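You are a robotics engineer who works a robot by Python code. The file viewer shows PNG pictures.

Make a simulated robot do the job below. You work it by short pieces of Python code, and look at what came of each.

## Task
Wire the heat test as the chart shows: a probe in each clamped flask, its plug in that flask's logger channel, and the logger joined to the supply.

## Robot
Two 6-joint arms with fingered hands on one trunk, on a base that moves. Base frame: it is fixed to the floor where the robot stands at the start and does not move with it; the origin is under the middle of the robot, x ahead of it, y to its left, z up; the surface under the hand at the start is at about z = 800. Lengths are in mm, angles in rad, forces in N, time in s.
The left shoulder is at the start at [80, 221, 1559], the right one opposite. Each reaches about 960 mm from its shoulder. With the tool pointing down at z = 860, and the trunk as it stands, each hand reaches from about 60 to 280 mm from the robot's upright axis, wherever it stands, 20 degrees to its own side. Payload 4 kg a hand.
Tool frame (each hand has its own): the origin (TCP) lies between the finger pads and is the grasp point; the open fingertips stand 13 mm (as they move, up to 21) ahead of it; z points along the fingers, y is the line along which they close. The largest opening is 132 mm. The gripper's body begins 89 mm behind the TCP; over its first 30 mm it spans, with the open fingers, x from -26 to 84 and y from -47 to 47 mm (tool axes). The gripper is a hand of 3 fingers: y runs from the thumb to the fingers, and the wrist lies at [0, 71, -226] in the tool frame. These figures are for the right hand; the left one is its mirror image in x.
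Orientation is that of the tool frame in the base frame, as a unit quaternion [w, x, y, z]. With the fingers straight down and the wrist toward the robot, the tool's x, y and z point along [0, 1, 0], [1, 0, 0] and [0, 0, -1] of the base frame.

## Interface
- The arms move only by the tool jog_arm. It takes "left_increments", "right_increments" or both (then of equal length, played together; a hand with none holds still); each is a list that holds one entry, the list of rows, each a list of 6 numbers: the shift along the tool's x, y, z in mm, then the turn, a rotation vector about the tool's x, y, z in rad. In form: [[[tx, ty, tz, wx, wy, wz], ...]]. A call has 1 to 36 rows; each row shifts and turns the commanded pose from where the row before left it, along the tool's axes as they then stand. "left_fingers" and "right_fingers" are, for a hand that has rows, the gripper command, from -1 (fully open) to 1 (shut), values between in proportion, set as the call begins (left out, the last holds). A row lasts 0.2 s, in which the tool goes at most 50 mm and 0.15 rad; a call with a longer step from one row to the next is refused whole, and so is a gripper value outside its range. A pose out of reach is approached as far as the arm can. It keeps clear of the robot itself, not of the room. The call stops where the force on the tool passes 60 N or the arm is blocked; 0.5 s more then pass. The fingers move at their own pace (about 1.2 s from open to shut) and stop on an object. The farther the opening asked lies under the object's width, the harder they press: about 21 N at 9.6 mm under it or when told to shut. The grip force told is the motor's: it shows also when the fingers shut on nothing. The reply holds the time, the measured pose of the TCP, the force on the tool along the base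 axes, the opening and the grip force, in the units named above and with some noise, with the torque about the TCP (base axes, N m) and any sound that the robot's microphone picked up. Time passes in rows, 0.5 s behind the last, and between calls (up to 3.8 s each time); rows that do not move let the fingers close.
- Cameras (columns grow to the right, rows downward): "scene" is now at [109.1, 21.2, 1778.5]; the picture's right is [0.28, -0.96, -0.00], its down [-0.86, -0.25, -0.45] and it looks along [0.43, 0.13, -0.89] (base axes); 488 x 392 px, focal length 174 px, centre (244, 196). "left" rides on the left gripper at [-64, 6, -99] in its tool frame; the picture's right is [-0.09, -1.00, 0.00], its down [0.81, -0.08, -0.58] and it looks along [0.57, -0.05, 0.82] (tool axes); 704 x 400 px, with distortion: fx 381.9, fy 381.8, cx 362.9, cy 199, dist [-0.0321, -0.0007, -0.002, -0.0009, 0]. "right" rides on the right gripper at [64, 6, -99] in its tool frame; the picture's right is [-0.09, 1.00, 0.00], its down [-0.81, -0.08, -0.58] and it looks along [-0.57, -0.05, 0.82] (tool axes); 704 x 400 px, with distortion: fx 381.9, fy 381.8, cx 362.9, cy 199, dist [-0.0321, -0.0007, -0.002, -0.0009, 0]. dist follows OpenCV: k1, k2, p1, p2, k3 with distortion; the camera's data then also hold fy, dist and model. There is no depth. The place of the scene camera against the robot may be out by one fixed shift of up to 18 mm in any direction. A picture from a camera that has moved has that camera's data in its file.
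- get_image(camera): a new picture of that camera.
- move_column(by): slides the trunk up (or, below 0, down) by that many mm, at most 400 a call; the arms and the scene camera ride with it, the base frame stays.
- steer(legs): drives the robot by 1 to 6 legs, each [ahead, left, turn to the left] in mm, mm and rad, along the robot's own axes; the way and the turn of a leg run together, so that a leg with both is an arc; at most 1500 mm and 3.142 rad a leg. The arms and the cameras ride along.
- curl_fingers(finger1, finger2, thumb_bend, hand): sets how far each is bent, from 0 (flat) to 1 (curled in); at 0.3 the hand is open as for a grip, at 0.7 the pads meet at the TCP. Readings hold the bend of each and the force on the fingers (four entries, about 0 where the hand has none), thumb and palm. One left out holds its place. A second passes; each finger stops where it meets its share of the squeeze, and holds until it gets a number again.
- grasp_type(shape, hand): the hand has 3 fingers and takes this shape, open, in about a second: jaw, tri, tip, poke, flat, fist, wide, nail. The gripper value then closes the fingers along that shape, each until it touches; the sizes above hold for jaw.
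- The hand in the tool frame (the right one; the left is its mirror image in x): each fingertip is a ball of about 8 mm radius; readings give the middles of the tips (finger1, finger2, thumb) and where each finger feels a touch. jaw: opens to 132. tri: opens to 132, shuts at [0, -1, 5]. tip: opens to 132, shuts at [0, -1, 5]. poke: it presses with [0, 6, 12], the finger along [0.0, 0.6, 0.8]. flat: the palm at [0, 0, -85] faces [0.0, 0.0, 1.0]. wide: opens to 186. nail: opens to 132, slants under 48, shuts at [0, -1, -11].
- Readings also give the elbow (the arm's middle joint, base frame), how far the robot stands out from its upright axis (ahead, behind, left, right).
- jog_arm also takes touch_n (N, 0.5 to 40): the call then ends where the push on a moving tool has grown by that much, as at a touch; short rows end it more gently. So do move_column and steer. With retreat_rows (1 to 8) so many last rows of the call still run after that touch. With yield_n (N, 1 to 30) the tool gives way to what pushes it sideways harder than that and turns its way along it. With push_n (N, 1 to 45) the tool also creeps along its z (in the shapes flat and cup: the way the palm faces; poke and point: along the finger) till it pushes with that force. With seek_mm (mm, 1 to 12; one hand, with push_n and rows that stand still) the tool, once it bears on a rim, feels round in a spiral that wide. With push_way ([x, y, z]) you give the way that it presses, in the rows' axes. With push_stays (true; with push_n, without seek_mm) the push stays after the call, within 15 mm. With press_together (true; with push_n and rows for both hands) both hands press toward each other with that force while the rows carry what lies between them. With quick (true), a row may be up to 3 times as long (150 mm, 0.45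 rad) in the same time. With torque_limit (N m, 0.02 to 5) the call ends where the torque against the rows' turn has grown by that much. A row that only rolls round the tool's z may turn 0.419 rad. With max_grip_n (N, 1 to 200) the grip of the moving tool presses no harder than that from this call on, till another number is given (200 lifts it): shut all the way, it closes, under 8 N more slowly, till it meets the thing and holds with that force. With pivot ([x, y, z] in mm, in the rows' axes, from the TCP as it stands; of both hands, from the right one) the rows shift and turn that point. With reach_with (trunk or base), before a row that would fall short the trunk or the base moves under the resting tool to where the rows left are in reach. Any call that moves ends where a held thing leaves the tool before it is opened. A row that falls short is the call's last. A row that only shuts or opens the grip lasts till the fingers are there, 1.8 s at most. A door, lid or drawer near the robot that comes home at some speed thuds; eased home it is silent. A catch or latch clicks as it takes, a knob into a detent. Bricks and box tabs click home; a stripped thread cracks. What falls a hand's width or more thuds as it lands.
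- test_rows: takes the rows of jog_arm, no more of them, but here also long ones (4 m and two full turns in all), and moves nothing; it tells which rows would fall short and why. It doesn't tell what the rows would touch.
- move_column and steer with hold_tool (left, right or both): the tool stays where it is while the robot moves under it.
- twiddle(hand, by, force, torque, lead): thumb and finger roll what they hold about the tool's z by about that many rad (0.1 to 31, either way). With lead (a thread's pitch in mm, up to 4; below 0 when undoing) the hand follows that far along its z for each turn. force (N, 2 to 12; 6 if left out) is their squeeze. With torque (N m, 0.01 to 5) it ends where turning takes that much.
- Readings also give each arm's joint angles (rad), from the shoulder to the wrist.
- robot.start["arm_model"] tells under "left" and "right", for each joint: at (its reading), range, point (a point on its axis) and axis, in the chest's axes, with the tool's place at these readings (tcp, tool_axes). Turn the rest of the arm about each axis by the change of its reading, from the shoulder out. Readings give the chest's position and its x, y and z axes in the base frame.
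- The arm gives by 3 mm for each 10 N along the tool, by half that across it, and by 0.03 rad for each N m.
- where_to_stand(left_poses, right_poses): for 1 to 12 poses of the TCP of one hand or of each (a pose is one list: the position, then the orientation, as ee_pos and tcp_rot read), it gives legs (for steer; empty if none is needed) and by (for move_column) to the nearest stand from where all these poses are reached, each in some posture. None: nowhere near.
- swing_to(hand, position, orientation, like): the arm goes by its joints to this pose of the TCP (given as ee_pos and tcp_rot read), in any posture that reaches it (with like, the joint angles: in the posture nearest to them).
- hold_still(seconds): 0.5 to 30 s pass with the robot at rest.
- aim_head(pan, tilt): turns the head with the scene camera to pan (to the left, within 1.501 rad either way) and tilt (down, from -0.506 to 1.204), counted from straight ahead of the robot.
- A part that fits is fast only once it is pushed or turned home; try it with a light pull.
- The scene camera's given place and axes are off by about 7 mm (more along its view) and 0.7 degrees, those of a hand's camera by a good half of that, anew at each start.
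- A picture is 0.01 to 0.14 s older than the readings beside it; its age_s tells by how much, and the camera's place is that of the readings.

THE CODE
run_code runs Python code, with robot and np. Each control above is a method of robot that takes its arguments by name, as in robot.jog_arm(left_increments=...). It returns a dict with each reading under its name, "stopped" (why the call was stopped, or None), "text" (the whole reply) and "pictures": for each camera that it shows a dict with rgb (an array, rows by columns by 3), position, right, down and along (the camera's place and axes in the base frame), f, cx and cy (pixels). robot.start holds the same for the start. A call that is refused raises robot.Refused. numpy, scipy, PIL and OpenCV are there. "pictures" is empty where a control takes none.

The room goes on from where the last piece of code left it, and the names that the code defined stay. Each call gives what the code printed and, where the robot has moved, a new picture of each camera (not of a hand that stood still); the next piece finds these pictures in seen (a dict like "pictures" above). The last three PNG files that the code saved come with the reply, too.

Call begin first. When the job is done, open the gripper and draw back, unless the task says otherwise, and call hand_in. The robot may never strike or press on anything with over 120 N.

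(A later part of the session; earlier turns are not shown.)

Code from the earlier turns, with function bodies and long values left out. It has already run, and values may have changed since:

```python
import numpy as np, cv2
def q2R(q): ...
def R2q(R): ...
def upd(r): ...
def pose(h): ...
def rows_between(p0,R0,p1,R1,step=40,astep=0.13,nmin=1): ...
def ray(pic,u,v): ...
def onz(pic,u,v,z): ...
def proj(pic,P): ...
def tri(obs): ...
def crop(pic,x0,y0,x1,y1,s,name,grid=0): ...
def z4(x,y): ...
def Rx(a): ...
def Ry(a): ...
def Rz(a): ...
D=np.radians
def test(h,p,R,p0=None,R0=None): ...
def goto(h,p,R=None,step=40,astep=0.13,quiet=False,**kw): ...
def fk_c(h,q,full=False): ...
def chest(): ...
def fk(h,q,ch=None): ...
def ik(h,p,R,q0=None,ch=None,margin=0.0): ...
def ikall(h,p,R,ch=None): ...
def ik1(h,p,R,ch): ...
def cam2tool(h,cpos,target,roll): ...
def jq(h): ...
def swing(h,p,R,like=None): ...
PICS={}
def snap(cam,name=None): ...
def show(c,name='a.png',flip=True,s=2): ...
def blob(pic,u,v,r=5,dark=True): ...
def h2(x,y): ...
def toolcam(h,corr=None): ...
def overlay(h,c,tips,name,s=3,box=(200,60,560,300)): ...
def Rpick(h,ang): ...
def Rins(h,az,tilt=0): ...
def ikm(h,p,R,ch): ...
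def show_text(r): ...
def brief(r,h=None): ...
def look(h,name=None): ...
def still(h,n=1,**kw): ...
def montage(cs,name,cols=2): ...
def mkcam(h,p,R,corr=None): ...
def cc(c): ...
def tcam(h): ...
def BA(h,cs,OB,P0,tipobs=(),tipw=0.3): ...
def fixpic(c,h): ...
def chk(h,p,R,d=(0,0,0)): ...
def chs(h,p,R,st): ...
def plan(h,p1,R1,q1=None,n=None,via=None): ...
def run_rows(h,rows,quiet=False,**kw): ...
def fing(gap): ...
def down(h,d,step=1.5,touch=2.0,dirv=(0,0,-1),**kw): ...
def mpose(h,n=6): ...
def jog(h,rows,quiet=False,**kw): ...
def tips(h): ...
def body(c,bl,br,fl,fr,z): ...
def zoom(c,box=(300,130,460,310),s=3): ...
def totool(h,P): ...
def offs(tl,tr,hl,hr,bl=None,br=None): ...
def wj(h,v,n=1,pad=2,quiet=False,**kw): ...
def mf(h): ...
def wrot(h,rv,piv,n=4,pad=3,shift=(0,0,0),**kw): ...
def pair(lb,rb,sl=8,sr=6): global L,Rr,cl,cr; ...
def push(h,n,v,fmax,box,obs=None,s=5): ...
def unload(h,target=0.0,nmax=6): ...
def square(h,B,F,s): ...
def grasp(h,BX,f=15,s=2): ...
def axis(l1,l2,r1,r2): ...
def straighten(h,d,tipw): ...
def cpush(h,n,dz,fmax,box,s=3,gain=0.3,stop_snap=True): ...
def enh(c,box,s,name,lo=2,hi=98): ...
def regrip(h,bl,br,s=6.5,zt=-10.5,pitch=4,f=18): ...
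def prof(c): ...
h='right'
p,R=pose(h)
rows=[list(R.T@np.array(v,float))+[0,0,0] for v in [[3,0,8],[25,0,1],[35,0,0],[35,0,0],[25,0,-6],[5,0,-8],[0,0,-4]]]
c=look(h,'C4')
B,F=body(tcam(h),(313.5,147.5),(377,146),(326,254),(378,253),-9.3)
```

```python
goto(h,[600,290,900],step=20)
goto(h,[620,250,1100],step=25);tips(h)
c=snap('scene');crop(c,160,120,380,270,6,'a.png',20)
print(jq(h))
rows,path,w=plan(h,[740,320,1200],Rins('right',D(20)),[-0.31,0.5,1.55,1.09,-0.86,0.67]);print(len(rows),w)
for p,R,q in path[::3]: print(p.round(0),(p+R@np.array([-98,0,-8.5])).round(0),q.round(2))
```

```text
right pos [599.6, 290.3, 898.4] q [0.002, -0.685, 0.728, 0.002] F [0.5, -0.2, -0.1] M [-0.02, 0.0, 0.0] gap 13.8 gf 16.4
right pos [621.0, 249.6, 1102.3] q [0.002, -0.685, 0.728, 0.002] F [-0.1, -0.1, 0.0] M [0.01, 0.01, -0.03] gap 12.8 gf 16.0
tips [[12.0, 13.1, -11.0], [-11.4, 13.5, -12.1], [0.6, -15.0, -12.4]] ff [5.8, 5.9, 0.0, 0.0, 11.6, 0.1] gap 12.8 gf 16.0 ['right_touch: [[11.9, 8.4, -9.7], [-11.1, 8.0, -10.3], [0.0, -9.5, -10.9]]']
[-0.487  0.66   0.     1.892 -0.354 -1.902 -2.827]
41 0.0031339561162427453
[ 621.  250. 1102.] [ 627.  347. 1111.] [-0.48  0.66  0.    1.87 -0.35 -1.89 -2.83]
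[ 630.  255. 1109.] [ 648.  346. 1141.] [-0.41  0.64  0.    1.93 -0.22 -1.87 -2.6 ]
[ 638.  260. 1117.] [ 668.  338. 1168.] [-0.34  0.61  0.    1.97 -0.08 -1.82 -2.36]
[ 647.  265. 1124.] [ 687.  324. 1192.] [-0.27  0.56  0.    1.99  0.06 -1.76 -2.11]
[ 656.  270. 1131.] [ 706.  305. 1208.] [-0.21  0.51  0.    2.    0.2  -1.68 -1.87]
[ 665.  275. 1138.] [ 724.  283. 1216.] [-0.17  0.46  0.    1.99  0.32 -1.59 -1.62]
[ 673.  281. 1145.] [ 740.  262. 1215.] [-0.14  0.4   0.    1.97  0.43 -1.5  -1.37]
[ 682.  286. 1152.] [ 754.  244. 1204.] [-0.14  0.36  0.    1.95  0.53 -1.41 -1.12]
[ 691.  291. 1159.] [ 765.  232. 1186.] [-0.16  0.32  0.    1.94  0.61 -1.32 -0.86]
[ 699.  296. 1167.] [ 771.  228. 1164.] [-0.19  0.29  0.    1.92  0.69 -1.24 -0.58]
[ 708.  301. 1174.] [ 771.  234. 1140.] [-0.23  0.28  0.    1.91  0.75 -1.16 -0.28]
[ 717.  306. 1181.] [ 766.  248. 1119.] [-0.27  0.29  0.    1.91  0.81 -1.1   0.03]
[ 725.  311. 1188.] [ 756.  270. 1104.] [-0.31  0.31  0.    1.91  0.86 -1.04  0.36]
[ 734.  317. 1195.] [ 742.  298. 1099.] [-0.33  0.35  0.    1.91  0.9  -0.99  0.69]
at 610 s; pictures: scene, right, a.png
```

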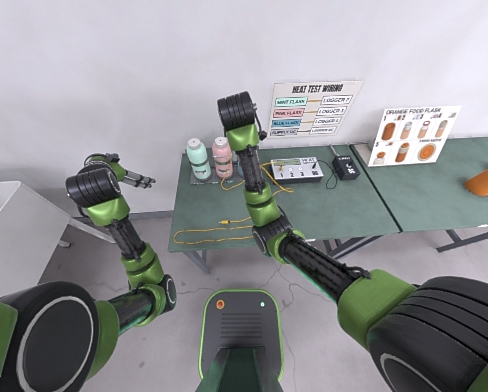

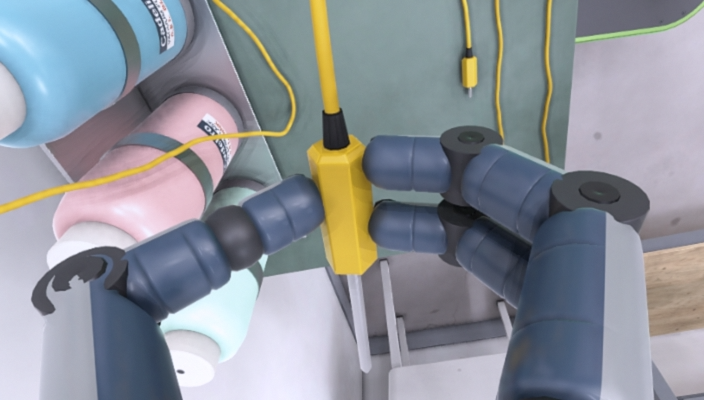

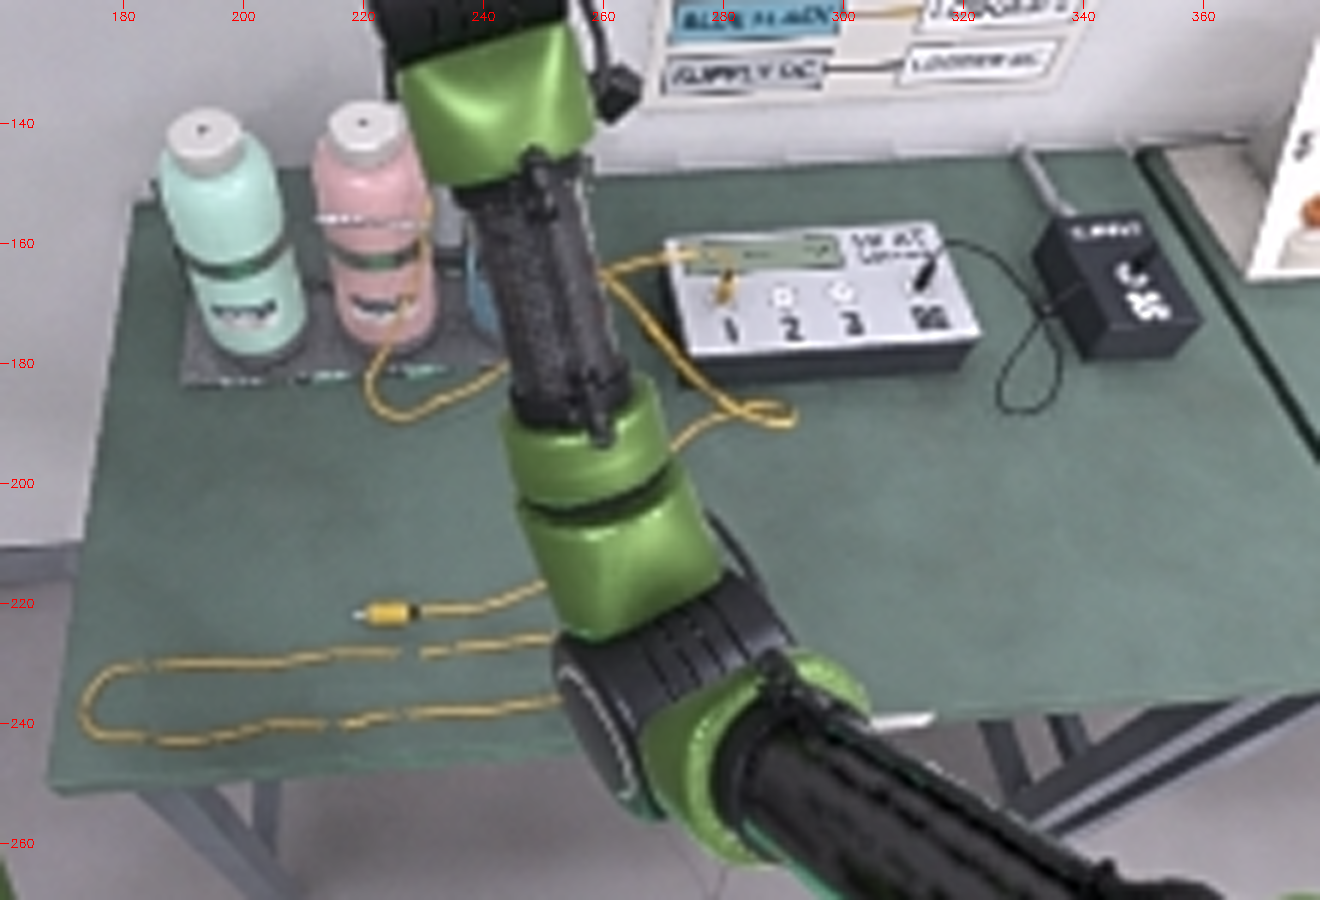

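```python
rows,path,w=plan(h,[630,300,1190],Rins('right',D(20)),[-0.31,0.3,1.9,1.0,-0.9,0.67]);print(len(rows),w)
for p,R,q in path[::6]: print(p.round(0),(p+R@np.array([-98,0,-8.5])).round(0),q.round(2))
run_rows(h,rows);tips(h)
pl,Rl=cam2tool('left',[760,600,1160],[808,335,1075],D(170))
rows,path,w=plan('left',pl,Rl,[0.24,0.88,1.33,0.54,-1.55,-2.77]);print(pl,len(rows),w)
for p,R,q in path[::4]: print(p.round(0),q.round(2))
```

```text
42 0.003134026592336124
[ 621.  250. 1102.] [ 627.  347. 1111.] [-0.48  0.66  0.    1.87 -0.35 -1.89 -2.83]
[ 622.  257. 1115.] [ 652.  335. 1167.] [-0.35  0.57  0.    2.03 -0.1  -1.85 -2.36]
[ 624.  264. 1127.] [ 673.  299. 1205.] [-0.22  0.44  0.    2.12  0.17 -1.72 -1.86]
[ 625.  271. 1140.] [ 690.  253. 1212.] [-0.15  0.28  0.    2.15  0.39 -1.53 -1.36]
[ 626.  278. 1152.] [ 698.  219. 1184.] [-0.17  0.15  0.    2.16  0.56 -1.34 -0.85]
[ 627.  286. 1165.] [ 691.  215. 1138.] [-0.25  0.07  0.    2.17  0.69 -1.17 -0.29]
[ 629.  293. 1177.] [ 664.  246. 1099.] [-0.34  0.06  0.    2.21  0.77 -1.05  0.35]
[ 630.  300. 1190.] [ 622.  297. 1092.] [-0.38  0.12  0.    2.25  0.84 -0.99  1.02]
right pos [628.3, 301.1, 1188.7] q [-0.122, 0.696, 0.123, 0.697] F [-0.1, 0.3, 0.2] M [-0.03, -0.03, 0.04] gap 10.1 gf 15.8
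[-0.387  0.108  0.     2.265  0.829 -0.993  1.031]
tips [[11.8, 11.6, -11.1], [-12.3, 11.1, -9.9], [-0.1, -12.1, -14.0]] ff [6.9, 6.8, 0.1, 0.0, 11.6, 0.0] gap 10.1 gf 15.8 ['right_touch: [[9.9, 7.6, -6.7], [-12.9, 6.7, -6.4], [0.0, -7.3, -9.8]]']
[ 781.087  490.617 1120.727] 12 0.010795743221854368
[ 581.  620. 1100.] [ 0.33  0.12  0.    2.46 -0.23 -1.35 -2.47]
[ 647.  577. 1107.] [ 0.31  0.39  0.    2.21  0.04 -1.56 -2.57]
[ 714.  534. 1114.] [ 0.29  0.62  0.    1.85  0.29 -1.61 -2.64]
[ 781.  491. 1121.] [ 0.25  0.87  0.    1.35  0.54 -1.56 -2.77]
at 621 s; pictures: scene, right
```

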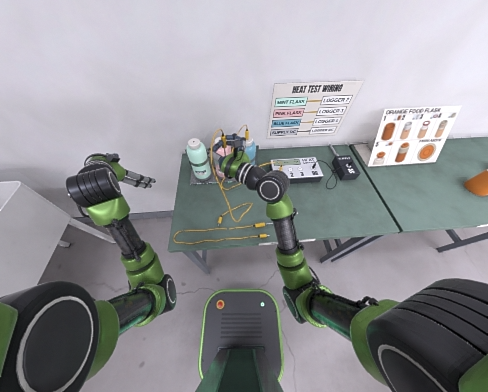

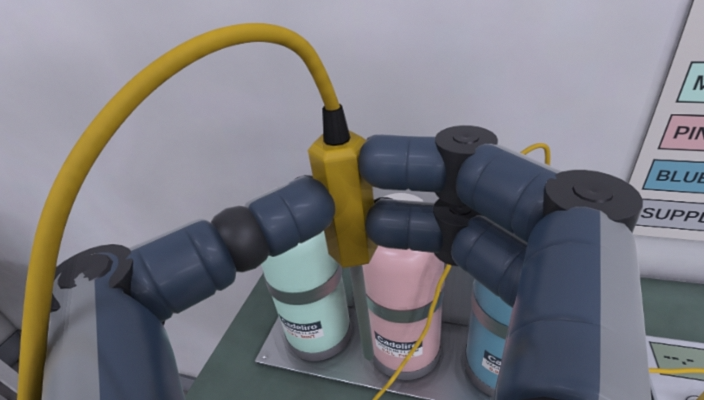

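```python
jog(h,[[0]*6]*2,max_grip_n=9,right_fingers=1);tips(h)
c1=look(h,'C5')
montage([zoom(PICS['C4'],(280,80,440,380),3),zoom(enh(c1) if False else c1,(280,80,440,380),3)],'a.png',2)
```

```text
right pos [628.4, 300.8, 1188.7] q [-0.121, 0.696, 0.123, 0.697] F [0.4, -0.1, -0.3] M [-0.03, 0.01, 0.0] gap 8.8 gf 9.0
tips [[11.9, 11.7, -9.6], [-12.3, 11.1, -9.9], [-0.2, -13.4, -13.7]] ff [5.2, 5.3, 0.1, 0.1, 9.1, 0.0] gap 8.8 gf 9.0 ['right_touch: [[9.9, 7.7, -5.8], [-13.1, 6.7, -6.1], [0.0, -7.5, -9.9]]']
at 622 s; pictures: scene, a.png
```

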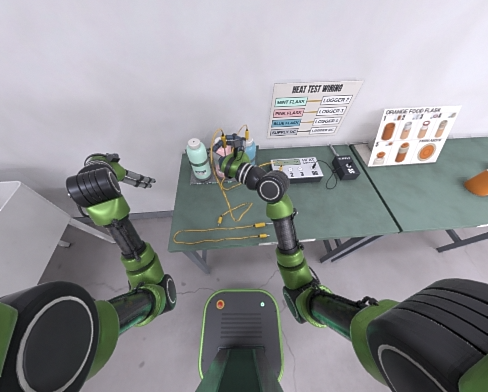

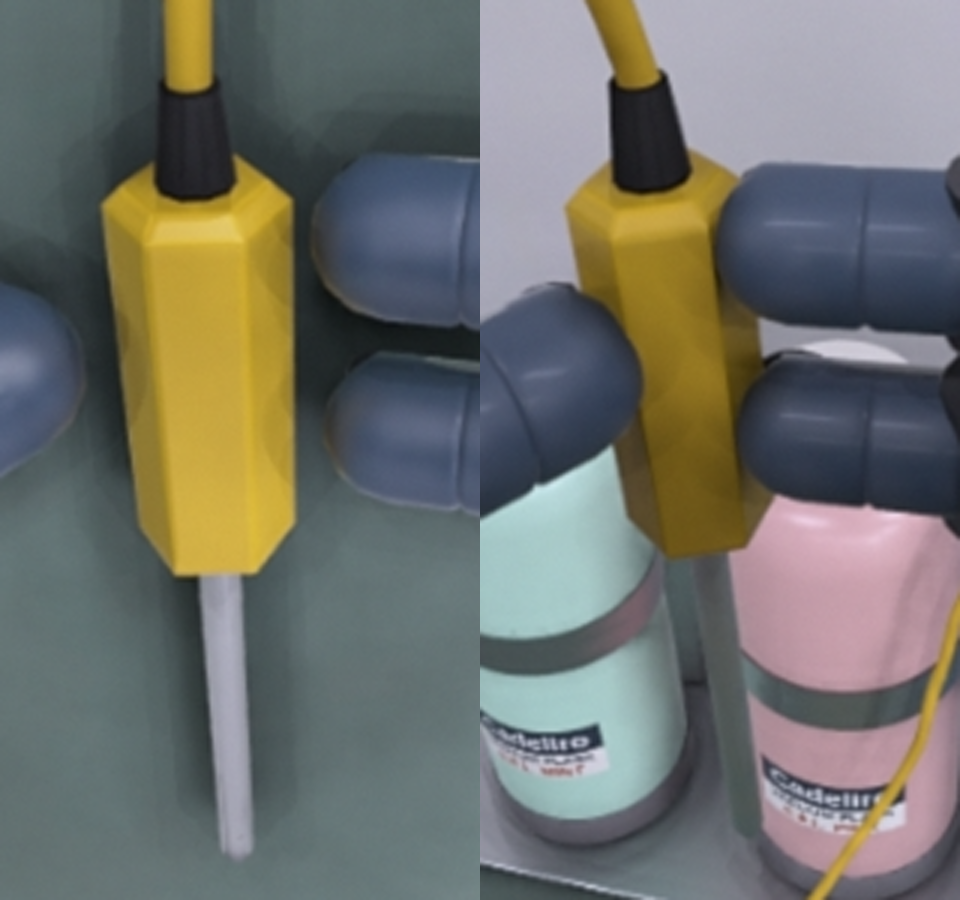

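```python
Rr_=Rins('right',D(15));tipT=np.array([-97,0,-4.5])
pt=np.array([809,335,1068.])-Rr_@tipT
p0,R0=pose('right');rr=rows_between(p0,R0,pt,Rr_,16,0.1)
rl,path,w=plan('left',pl,Rl,[0.24,0.88,1.33,0.54,-1.55,-2.77])
n=max(len(rr),len(rl));rr=[list(map(float,x)) for x in rr]+[[0.]*6]*(n-len(rr));rl=[list(map(float,x)) for x in rl]+[[0.]*6]*(n-len(rl))
r=upd(robot.jog_arm(left_increments=[rl],right_increments=[rr],max_grip_n=6));brief(r,'right');brief(r,'left');tips(h)
cl=look('left');cr=look('right');L,Rr=cc(cl),cc(cr)
show(cl,'l.png',False);show(cr,'r.png',False)
print(proj(L,[809,335,1040]),proj(Rr,[809,335,1040]))
```

```text
right pos [812.6, 334.5, 1165.6] q [-0.091, 0.702, 0.095, 0.7] F [0.0, -0.2, -0.2] M [0.0, -0.05, -0.01] gap 8.7 gf 5.9
left pos [779.6, 492.1, 1121.3] q [0.248, 0.731, -0.6, 0.212] F [-0.1, -0.1, 0.0] M [0.02, -0.01, -0.02] gap 131.4 gf 0.0
tips [[11.9, 11.7, -9.6], [-12.3, 11.1, -9.9], [-0.2, -13.4, -13.7]] ff [3.3, 3.5, 0.0, 0.2, 5.8, 0.0] gap 8.7 gf 5.9 ['right_touch: [[10.5, 6.6, -4.4], [-12.8, 6.3, -4.8], [-0.4, -6.9, -8.3]]']
[372.135 158.317] [375.393 394.148]
at 625 s; pictures: scene, right, left, l.png, r.png
```

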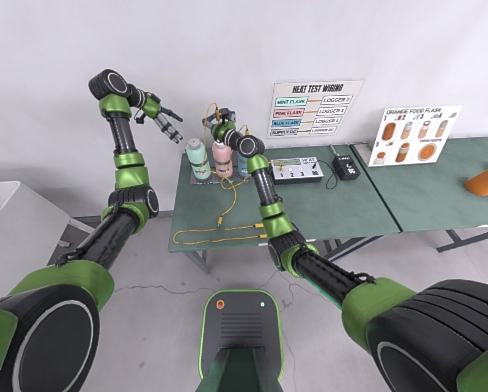

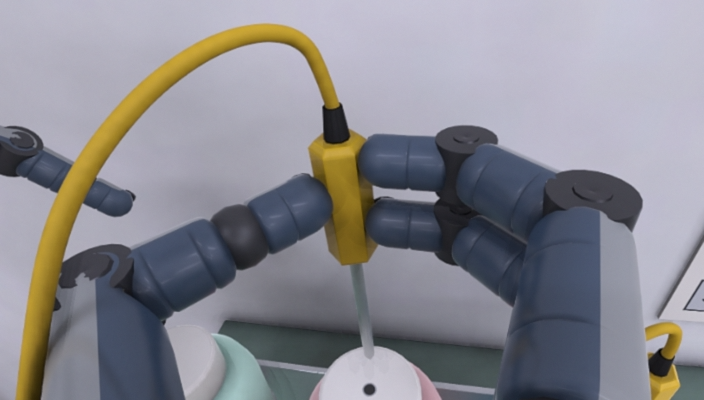

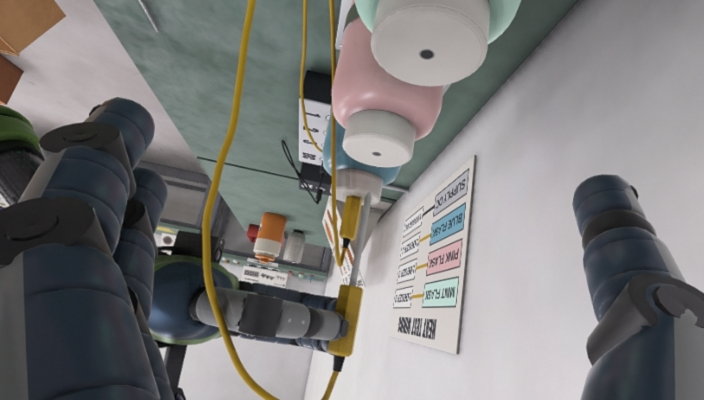

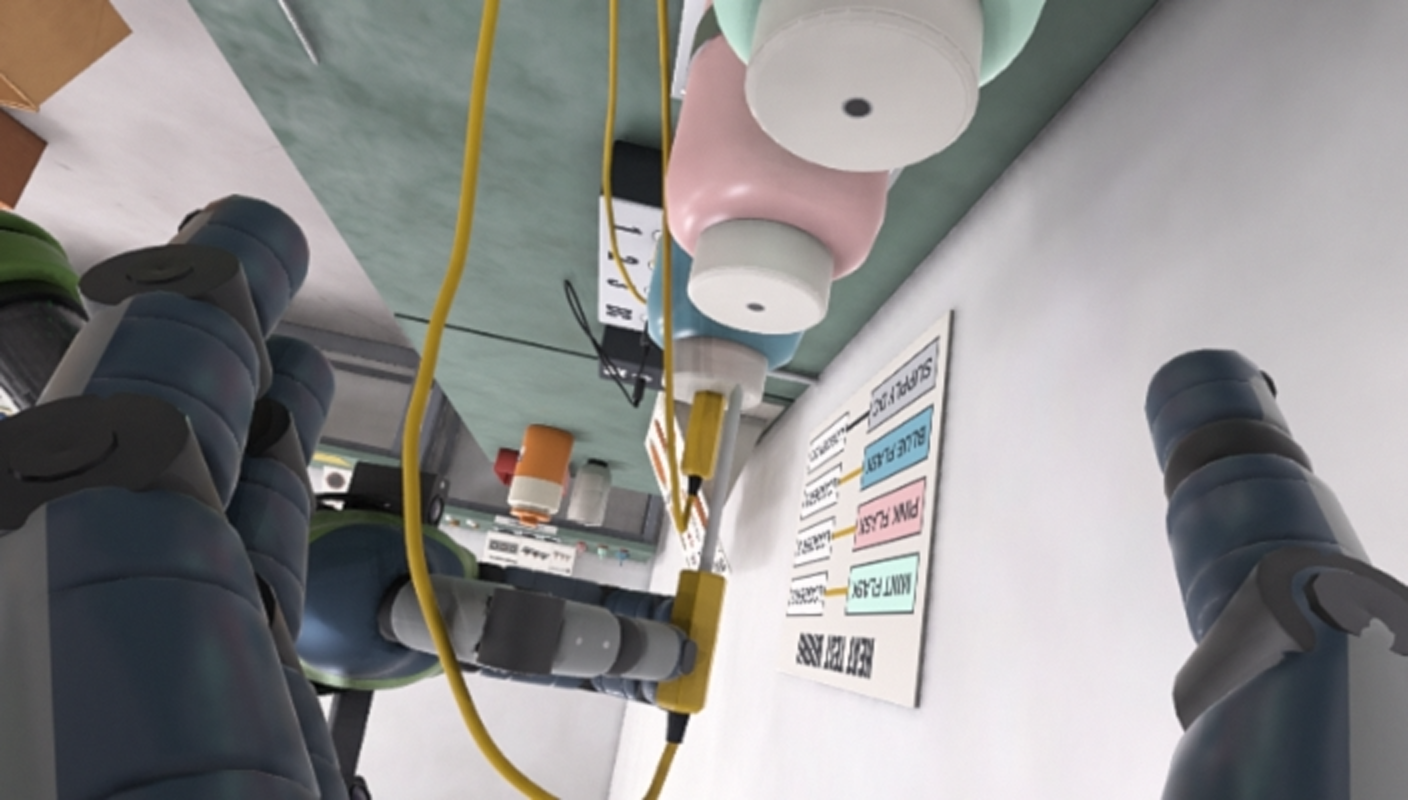

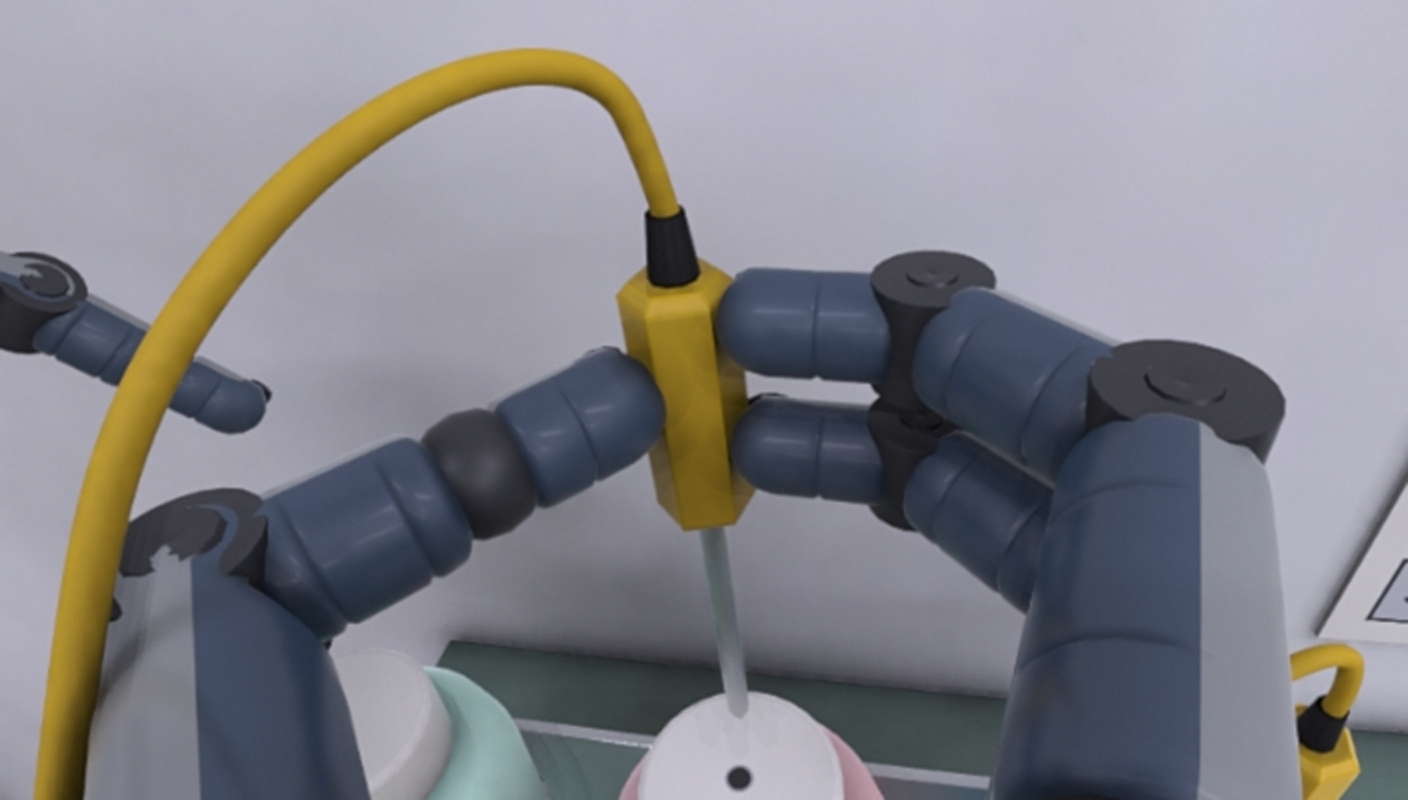

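```python
crop(cl,320,130,410,300,7,'l.png',10);crop(cr,330,250,410,400,8,'r.png',10)
```

```text
at 625 s; pictures: l.png, r.png
```

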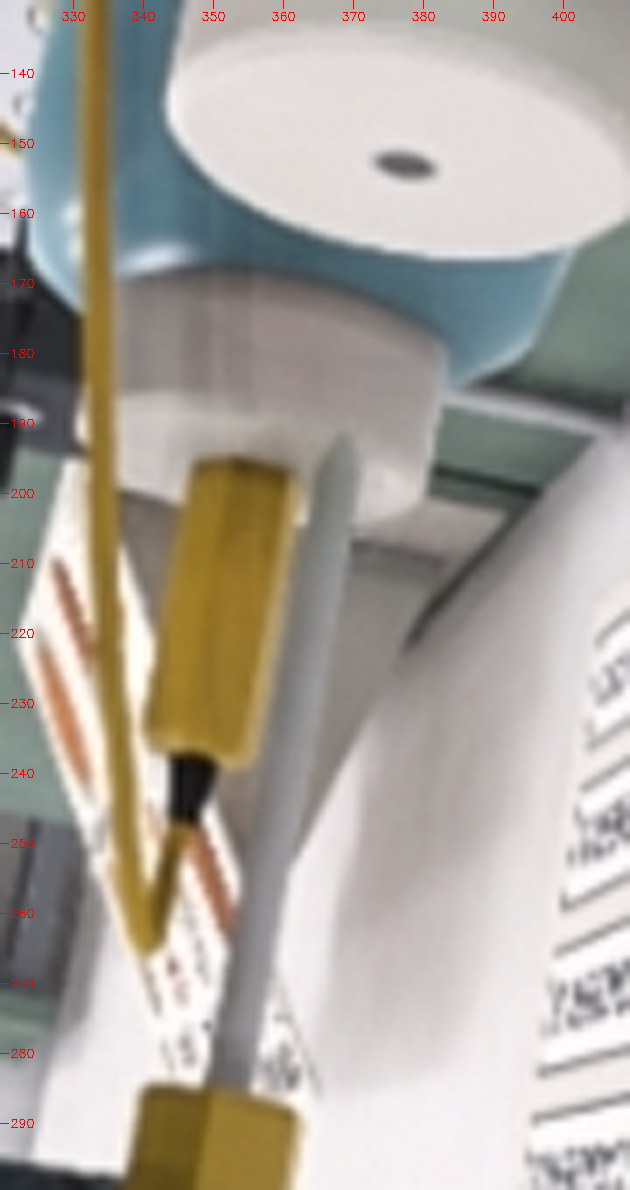

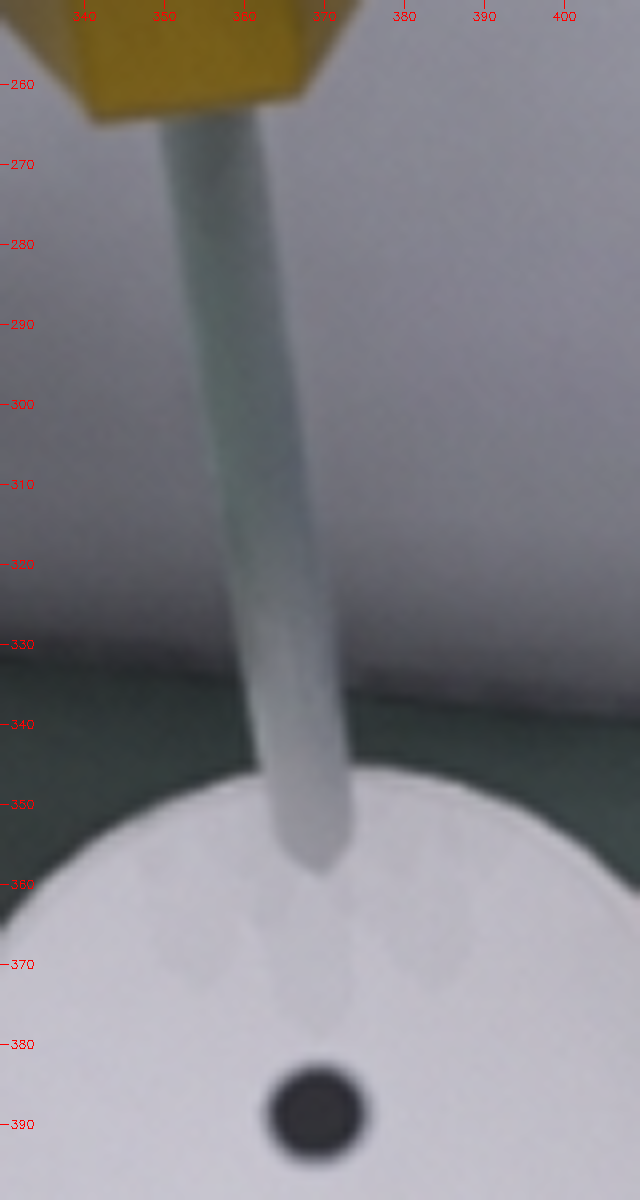

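```python
o=offs((368.7,191.5),(369.2,358.5),blob(cl,377.5,153.2,6),blob(cr,369,388.7,8))
d=axis((367.5,198),(352.5,284),(368.3,350),(355.5,265))
# cord A: intersect left rays with planes
print('blue boot top',tri([(L,346.3,247.5),(Rr,*h2(1331,700))]))
print('apex',tri([(L,340.5,265),(Rr,*h2(1325,650))]))
c5=cc(PICS['C5'])
for (u,v) in [(333,140),(334,180),(334.5,210),(337,245)]:
    o_,d_=ray(L,u,v)
    for t in (300,330,360,390): print((u,v),t,(o_+d_*t).round(0),proj(c5,o_+d_*t).round(0))
show(PICS['C5'],'a.png',False)
```

```text
tip [ 811.   336.6 1067.6] [0.6, 0.6] hole [ 811.9  339.3 1037. ] [0.5, 0.5] hole-tip [  0.9   2.7 -30.6]
axis [ 0.001 -0.007 -1.   ] tilt deg 0.4
blue boot top (array([ 821. ,  220.5, 1091.2]), [1.3, 1.3])
apex (array([ 816.9,  229.4, 1110.6]), [1.0, 1.0])
(333, 140) 300 [ 777.  328. 1030.] [402. 237.]
(333, 140) 330 [ 779.  301. 1017.] [432. 252.]
(333, 140) 360 [ 781.  274. 1004.] [463. 266.]
(333, 140) 390 [783. 247. 991.] [494. 281.]
(334, 180) 300 [ 785.  317. 1058.] [416. 208.]
(334, 180) 330 [ 788.  289. 1048.] [450. 221.]
(334, 180) 360 [ 790.  261. 1038.] [483. 233.]
(334, 180) 390 [ 793.  233. 1027.] [517. 245.]
(334.5, 210) 300 [ 791.  311. 1080.] [425. 184.]
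(334.5, 210) 330 [ 794.  282. 1072.] [461. 194.]
(334.5, 210) 360 [ 797.  253. 1064.] [497. 204.]
(334.5, 210) 390 [ 800.  224. 1056.] [534. 215.]
(337, 245) 300 [ 799.  306. 1105.] [434. 151.]
(337, 245) 330 [ 803.  276. 1100.] [472. 159.]
(337, 245) 360 [ 807.  247. 1095.] [511. 166.]
(337, 245) 390 [ 811.  218. 1089.] [550. 173.]
at 625 s; pictures: a.png
```

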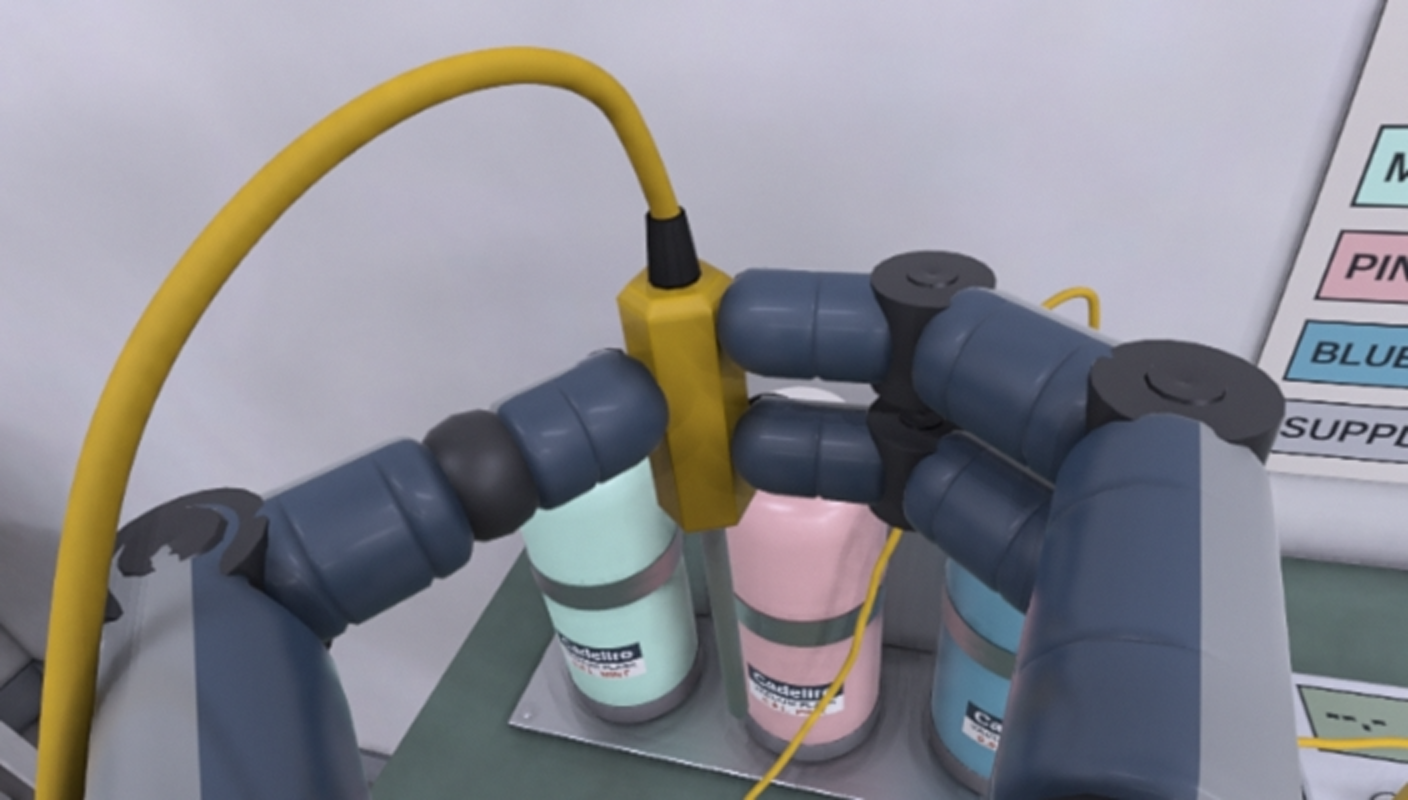

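```python
p,R=pose(h);tipw=np.array([811,336.6,1067.6]);tipT=R.T@(tipw-p);print(tipT)
R2=Rz(D(-25))@R
for z in (1042,967):
    print(ik(h,np.array([811.9,339.3,z])-R2@tipT,R2,jq(h)))
wrot(h,[0,0,D(-25)],tipT,n=6,pad=2,shift=[0.9,2.7,-22]);tips(h);print(pose(h)[0],jq(h))
pair((340,130,420,270),(330,250,410,400),8,8)
```

```text
[-97.989  -2.958  -0.649]
(array([-0.548,  0.495,  0.   ,  1.523, -0.037, -0.454,  1.603]), 0.0018590992769644923)
(array([-0.548,  0.445,  0.   ,  1.379, -0.064, -0.26 ,  1.632]), 0.0018590992769583416)
tips [[11.9, 11.7, -9.6], [-12.3, 11.1, -9.9], [-0.2, -13.4, -13.7]] ff [2.9, 3.2, 0.0, 0.0, 5.3, 0.0] gap 8.8 gf 6.3 ['right_touch: [[10.9, 6.8, -4.8], [-12.7, 6.7, -5.1], [0.1, -7.4, -8.9]]']
[ 814.   337.3 1143.4] [-0.553  0.492  0.     1.541 -0.054 -0.461  1.618]
at 627 s; pictures: scene, right, l.png, r.png
```

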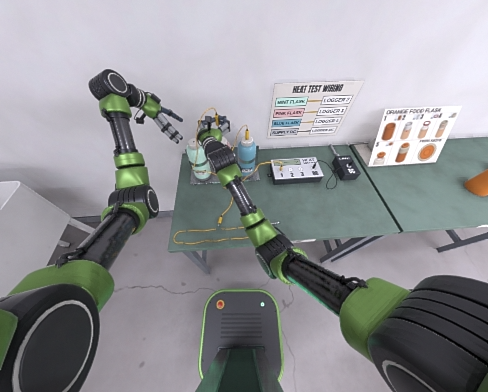

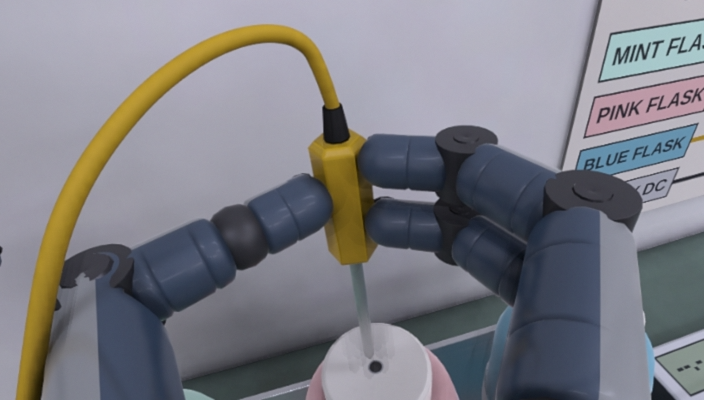

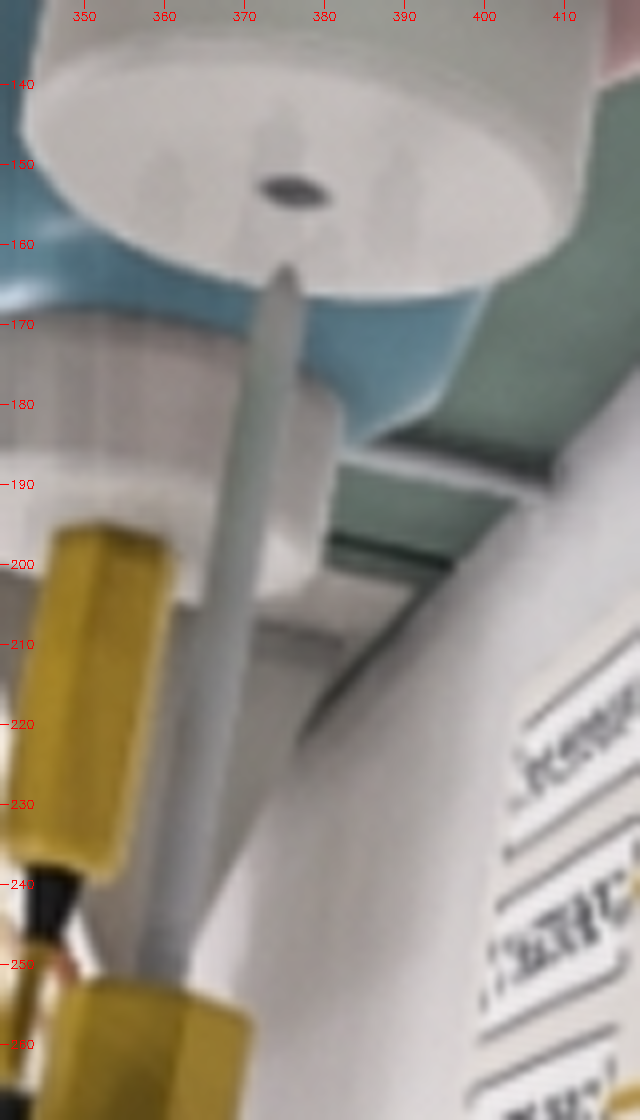

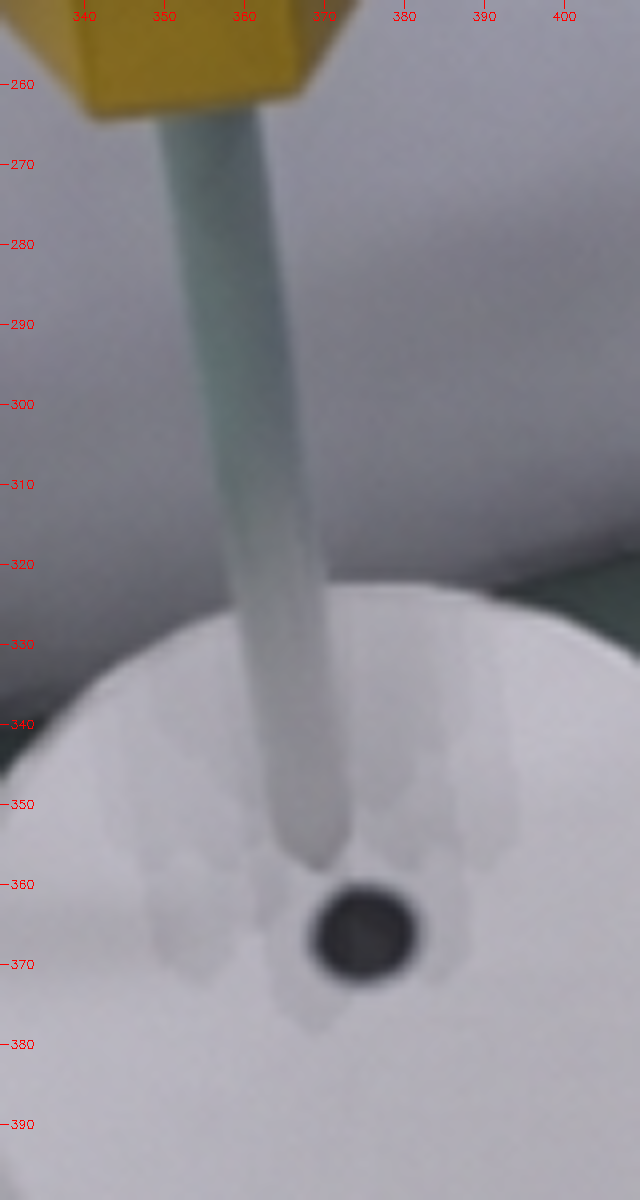

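```python
o=offs((375.4,162.3),(369.2,358.3),blob(cl,376.2,153.4,6),blob(cr,375,366.2,8))
d=axis((374.2,168),(359.7,251),(368.3,350),(355.5,265))
wj(h,[o[0],o[1],o[2]+3],2,pad=2,quiet=True);print(pose(h)[0])
pair((350,135,405,190),(340,320,400,390),10,10)
```

```text
tip [ 811.8  340.4 1045. ] [0.3, 0.3] hole [ 811.8  338.1 1037. ] [0.2, 0.2] hole-tip [ 0.  -2.3 -8. ]
axis [ 0.002 -0.004 -1.   ] tilt deg 0.3
[ 813.6  335.  1137.3]
at 628 s; pictures: scene, right, l.png, r.png
```

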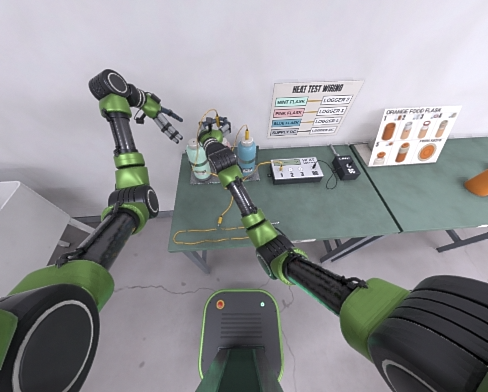

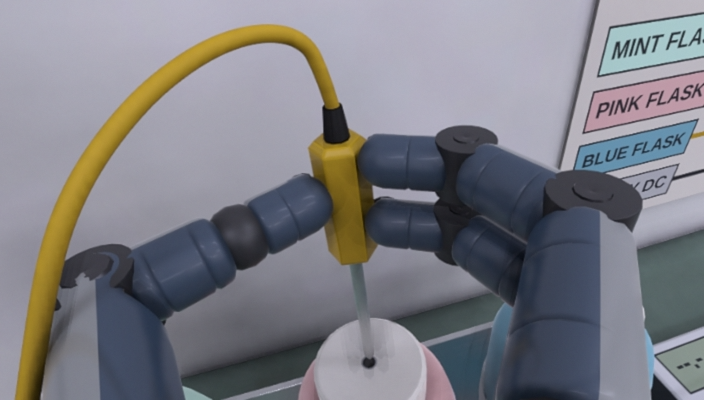

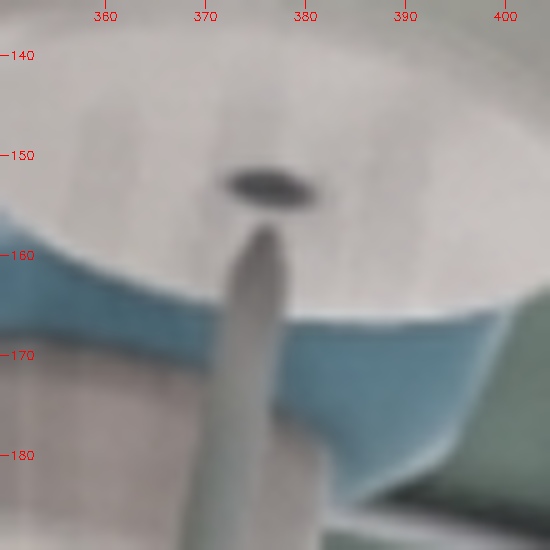

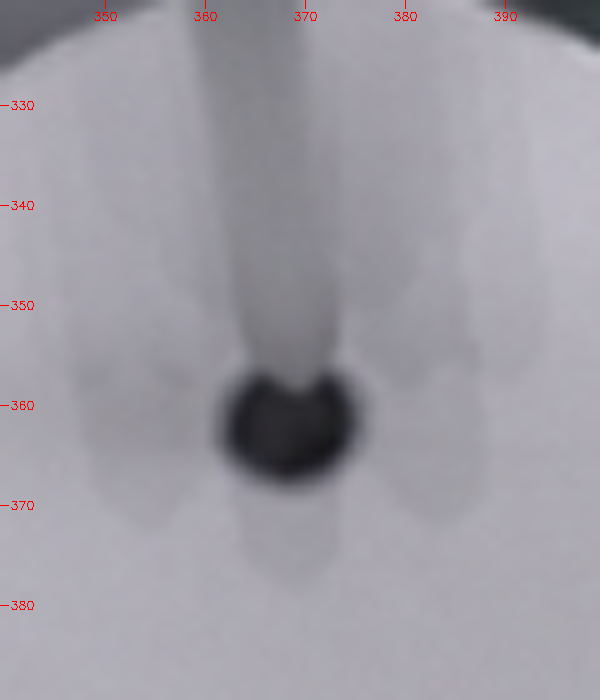

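```python
o=offs((376.2,156.8),(369.2,358.5),(376.3,153.4),(368.5,362))
wj(h,[o[0],o[1],0],1,pad=0,quiet=True)
r=down(h,12,step=1.5,touch=2);tips(h)
if not r['stopped']:
    r=down(h,22,step=2,touch=2);tips(h)
pair((320,120,440,280),(290,90,460,400),5,3)
```

```text
tip [ 811.8  338.4 1039.5] [0.6, 0.6] hole [ 811.5  339.  1037.1] [0.5, 0.5] hole-tip [-0.3  0.6 -2.4]
right pos [812.8, 335.0, 1124.7] q [0.061, 0.705, -0.062, 0.704] F [0.5, 0.5, -0.1] M [-0.01, 0.03, 0.0] gap 8.8 gf 5.6
tips [[11.9, 11.7, -9.6], [-12.3, 11.1, -9.9], [-0.2, -13.4, -13.7]] ff [3.2, 3.1, 0.1, 0.1, 5.4, 0.0] gap 8.8 gf 5.6 ['right_touch: [[11.5, 6.8, -5.5], [-13.1, 6.8, -5.3], [-0.8, -7.2, -8.8]]']
right pos [814.5, 336.1, 1104.5] q [0.062, 0.706, -0.06, 0.703] F [-0.2, 0.2, 0.0] M [-0.02, -0.03, 0.02] gap 8.8 gf 5.7
STOPPED stopped in row 11 (right hand): the force on the tool changed by as much as was asked; the commanded pose now lies on the row's line, as far along as the tool got
stopped in row 11 (right hand): the force on the tool changed by as much as was asked; the commanded pose now lies on the row's line, as far along as the tool got
tips [[11.9, 11.7, -9.6], [-12.3, 11.1, -9.9], [-0.2, -13.4, -13.7]] ff [3.0, 3.3, 0.0, 0.1, 5.5, 0.0] gap 8.8 gf 5.7 ['right_touch: [[12.6, 7.3, -4.7], [-14.6, 7.1, -3.9], [0.2, -6.7, -9.5]]']
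at 634 s; pictures: scene, right, l.png, r.png
```

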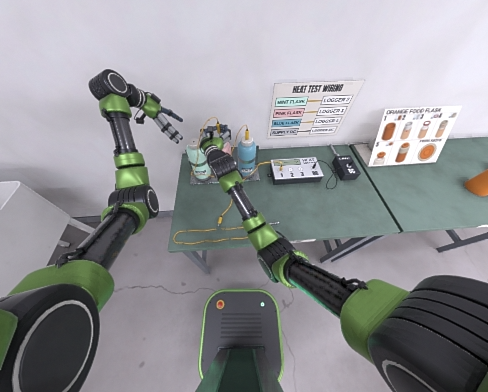

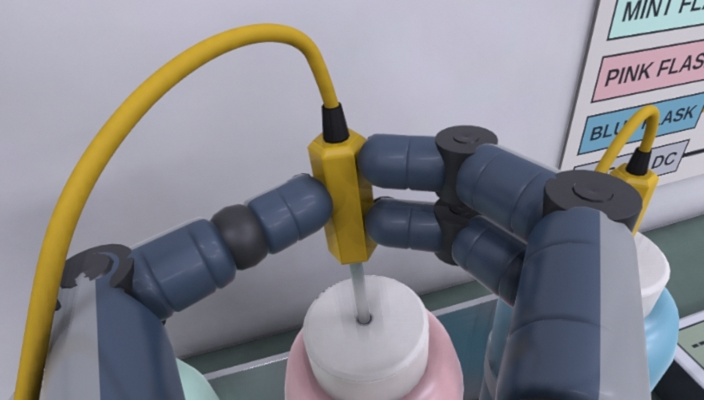

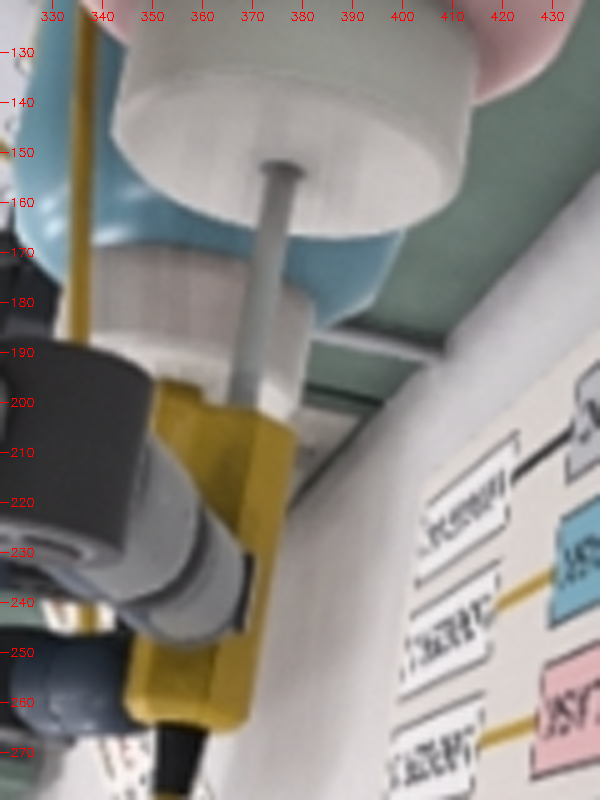

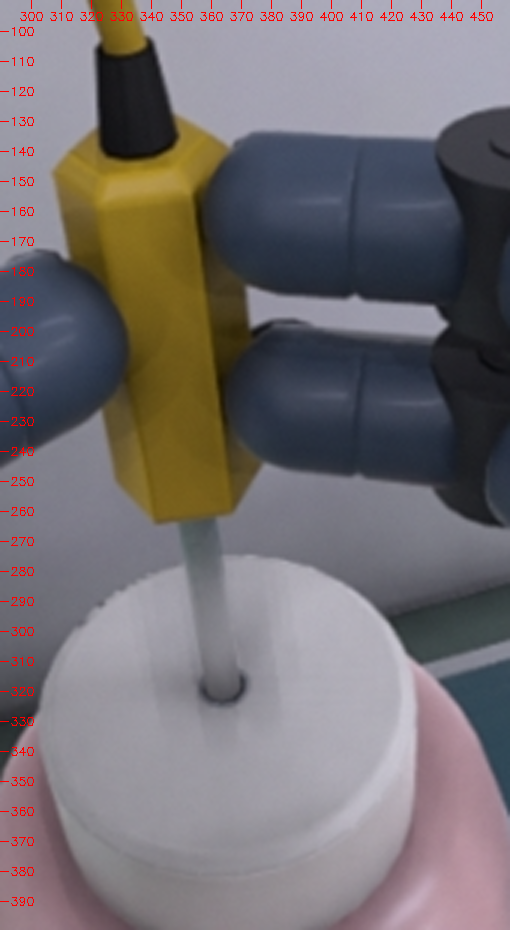

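```python
jog(h,[[0]*6]*4,right_fingers=fing(26),max_grip_n=200);tips(h)
pair((320,180,400,300),(290,80,400,280),8,5)
```

```text
right pos [813.6, 335.3, 1105.4] q [0.062, 0.705, -0.063, 0.704] F [0.1, 0.3, 0.1] M [-0.02, 0.03, 0.01] gap 26.0 gf 0.1
tips [[12.2, 21.6, -11.6], [-12.2, 21.3, -10.7], [0.2, -22.4, -11.7]] ff [0.0, 0.0, 0.0, 0.0, 0.1, 0.0] gap 26.0 gf 0.1 []
at 635 s; pictures: scene, right, l.png, r.png
```

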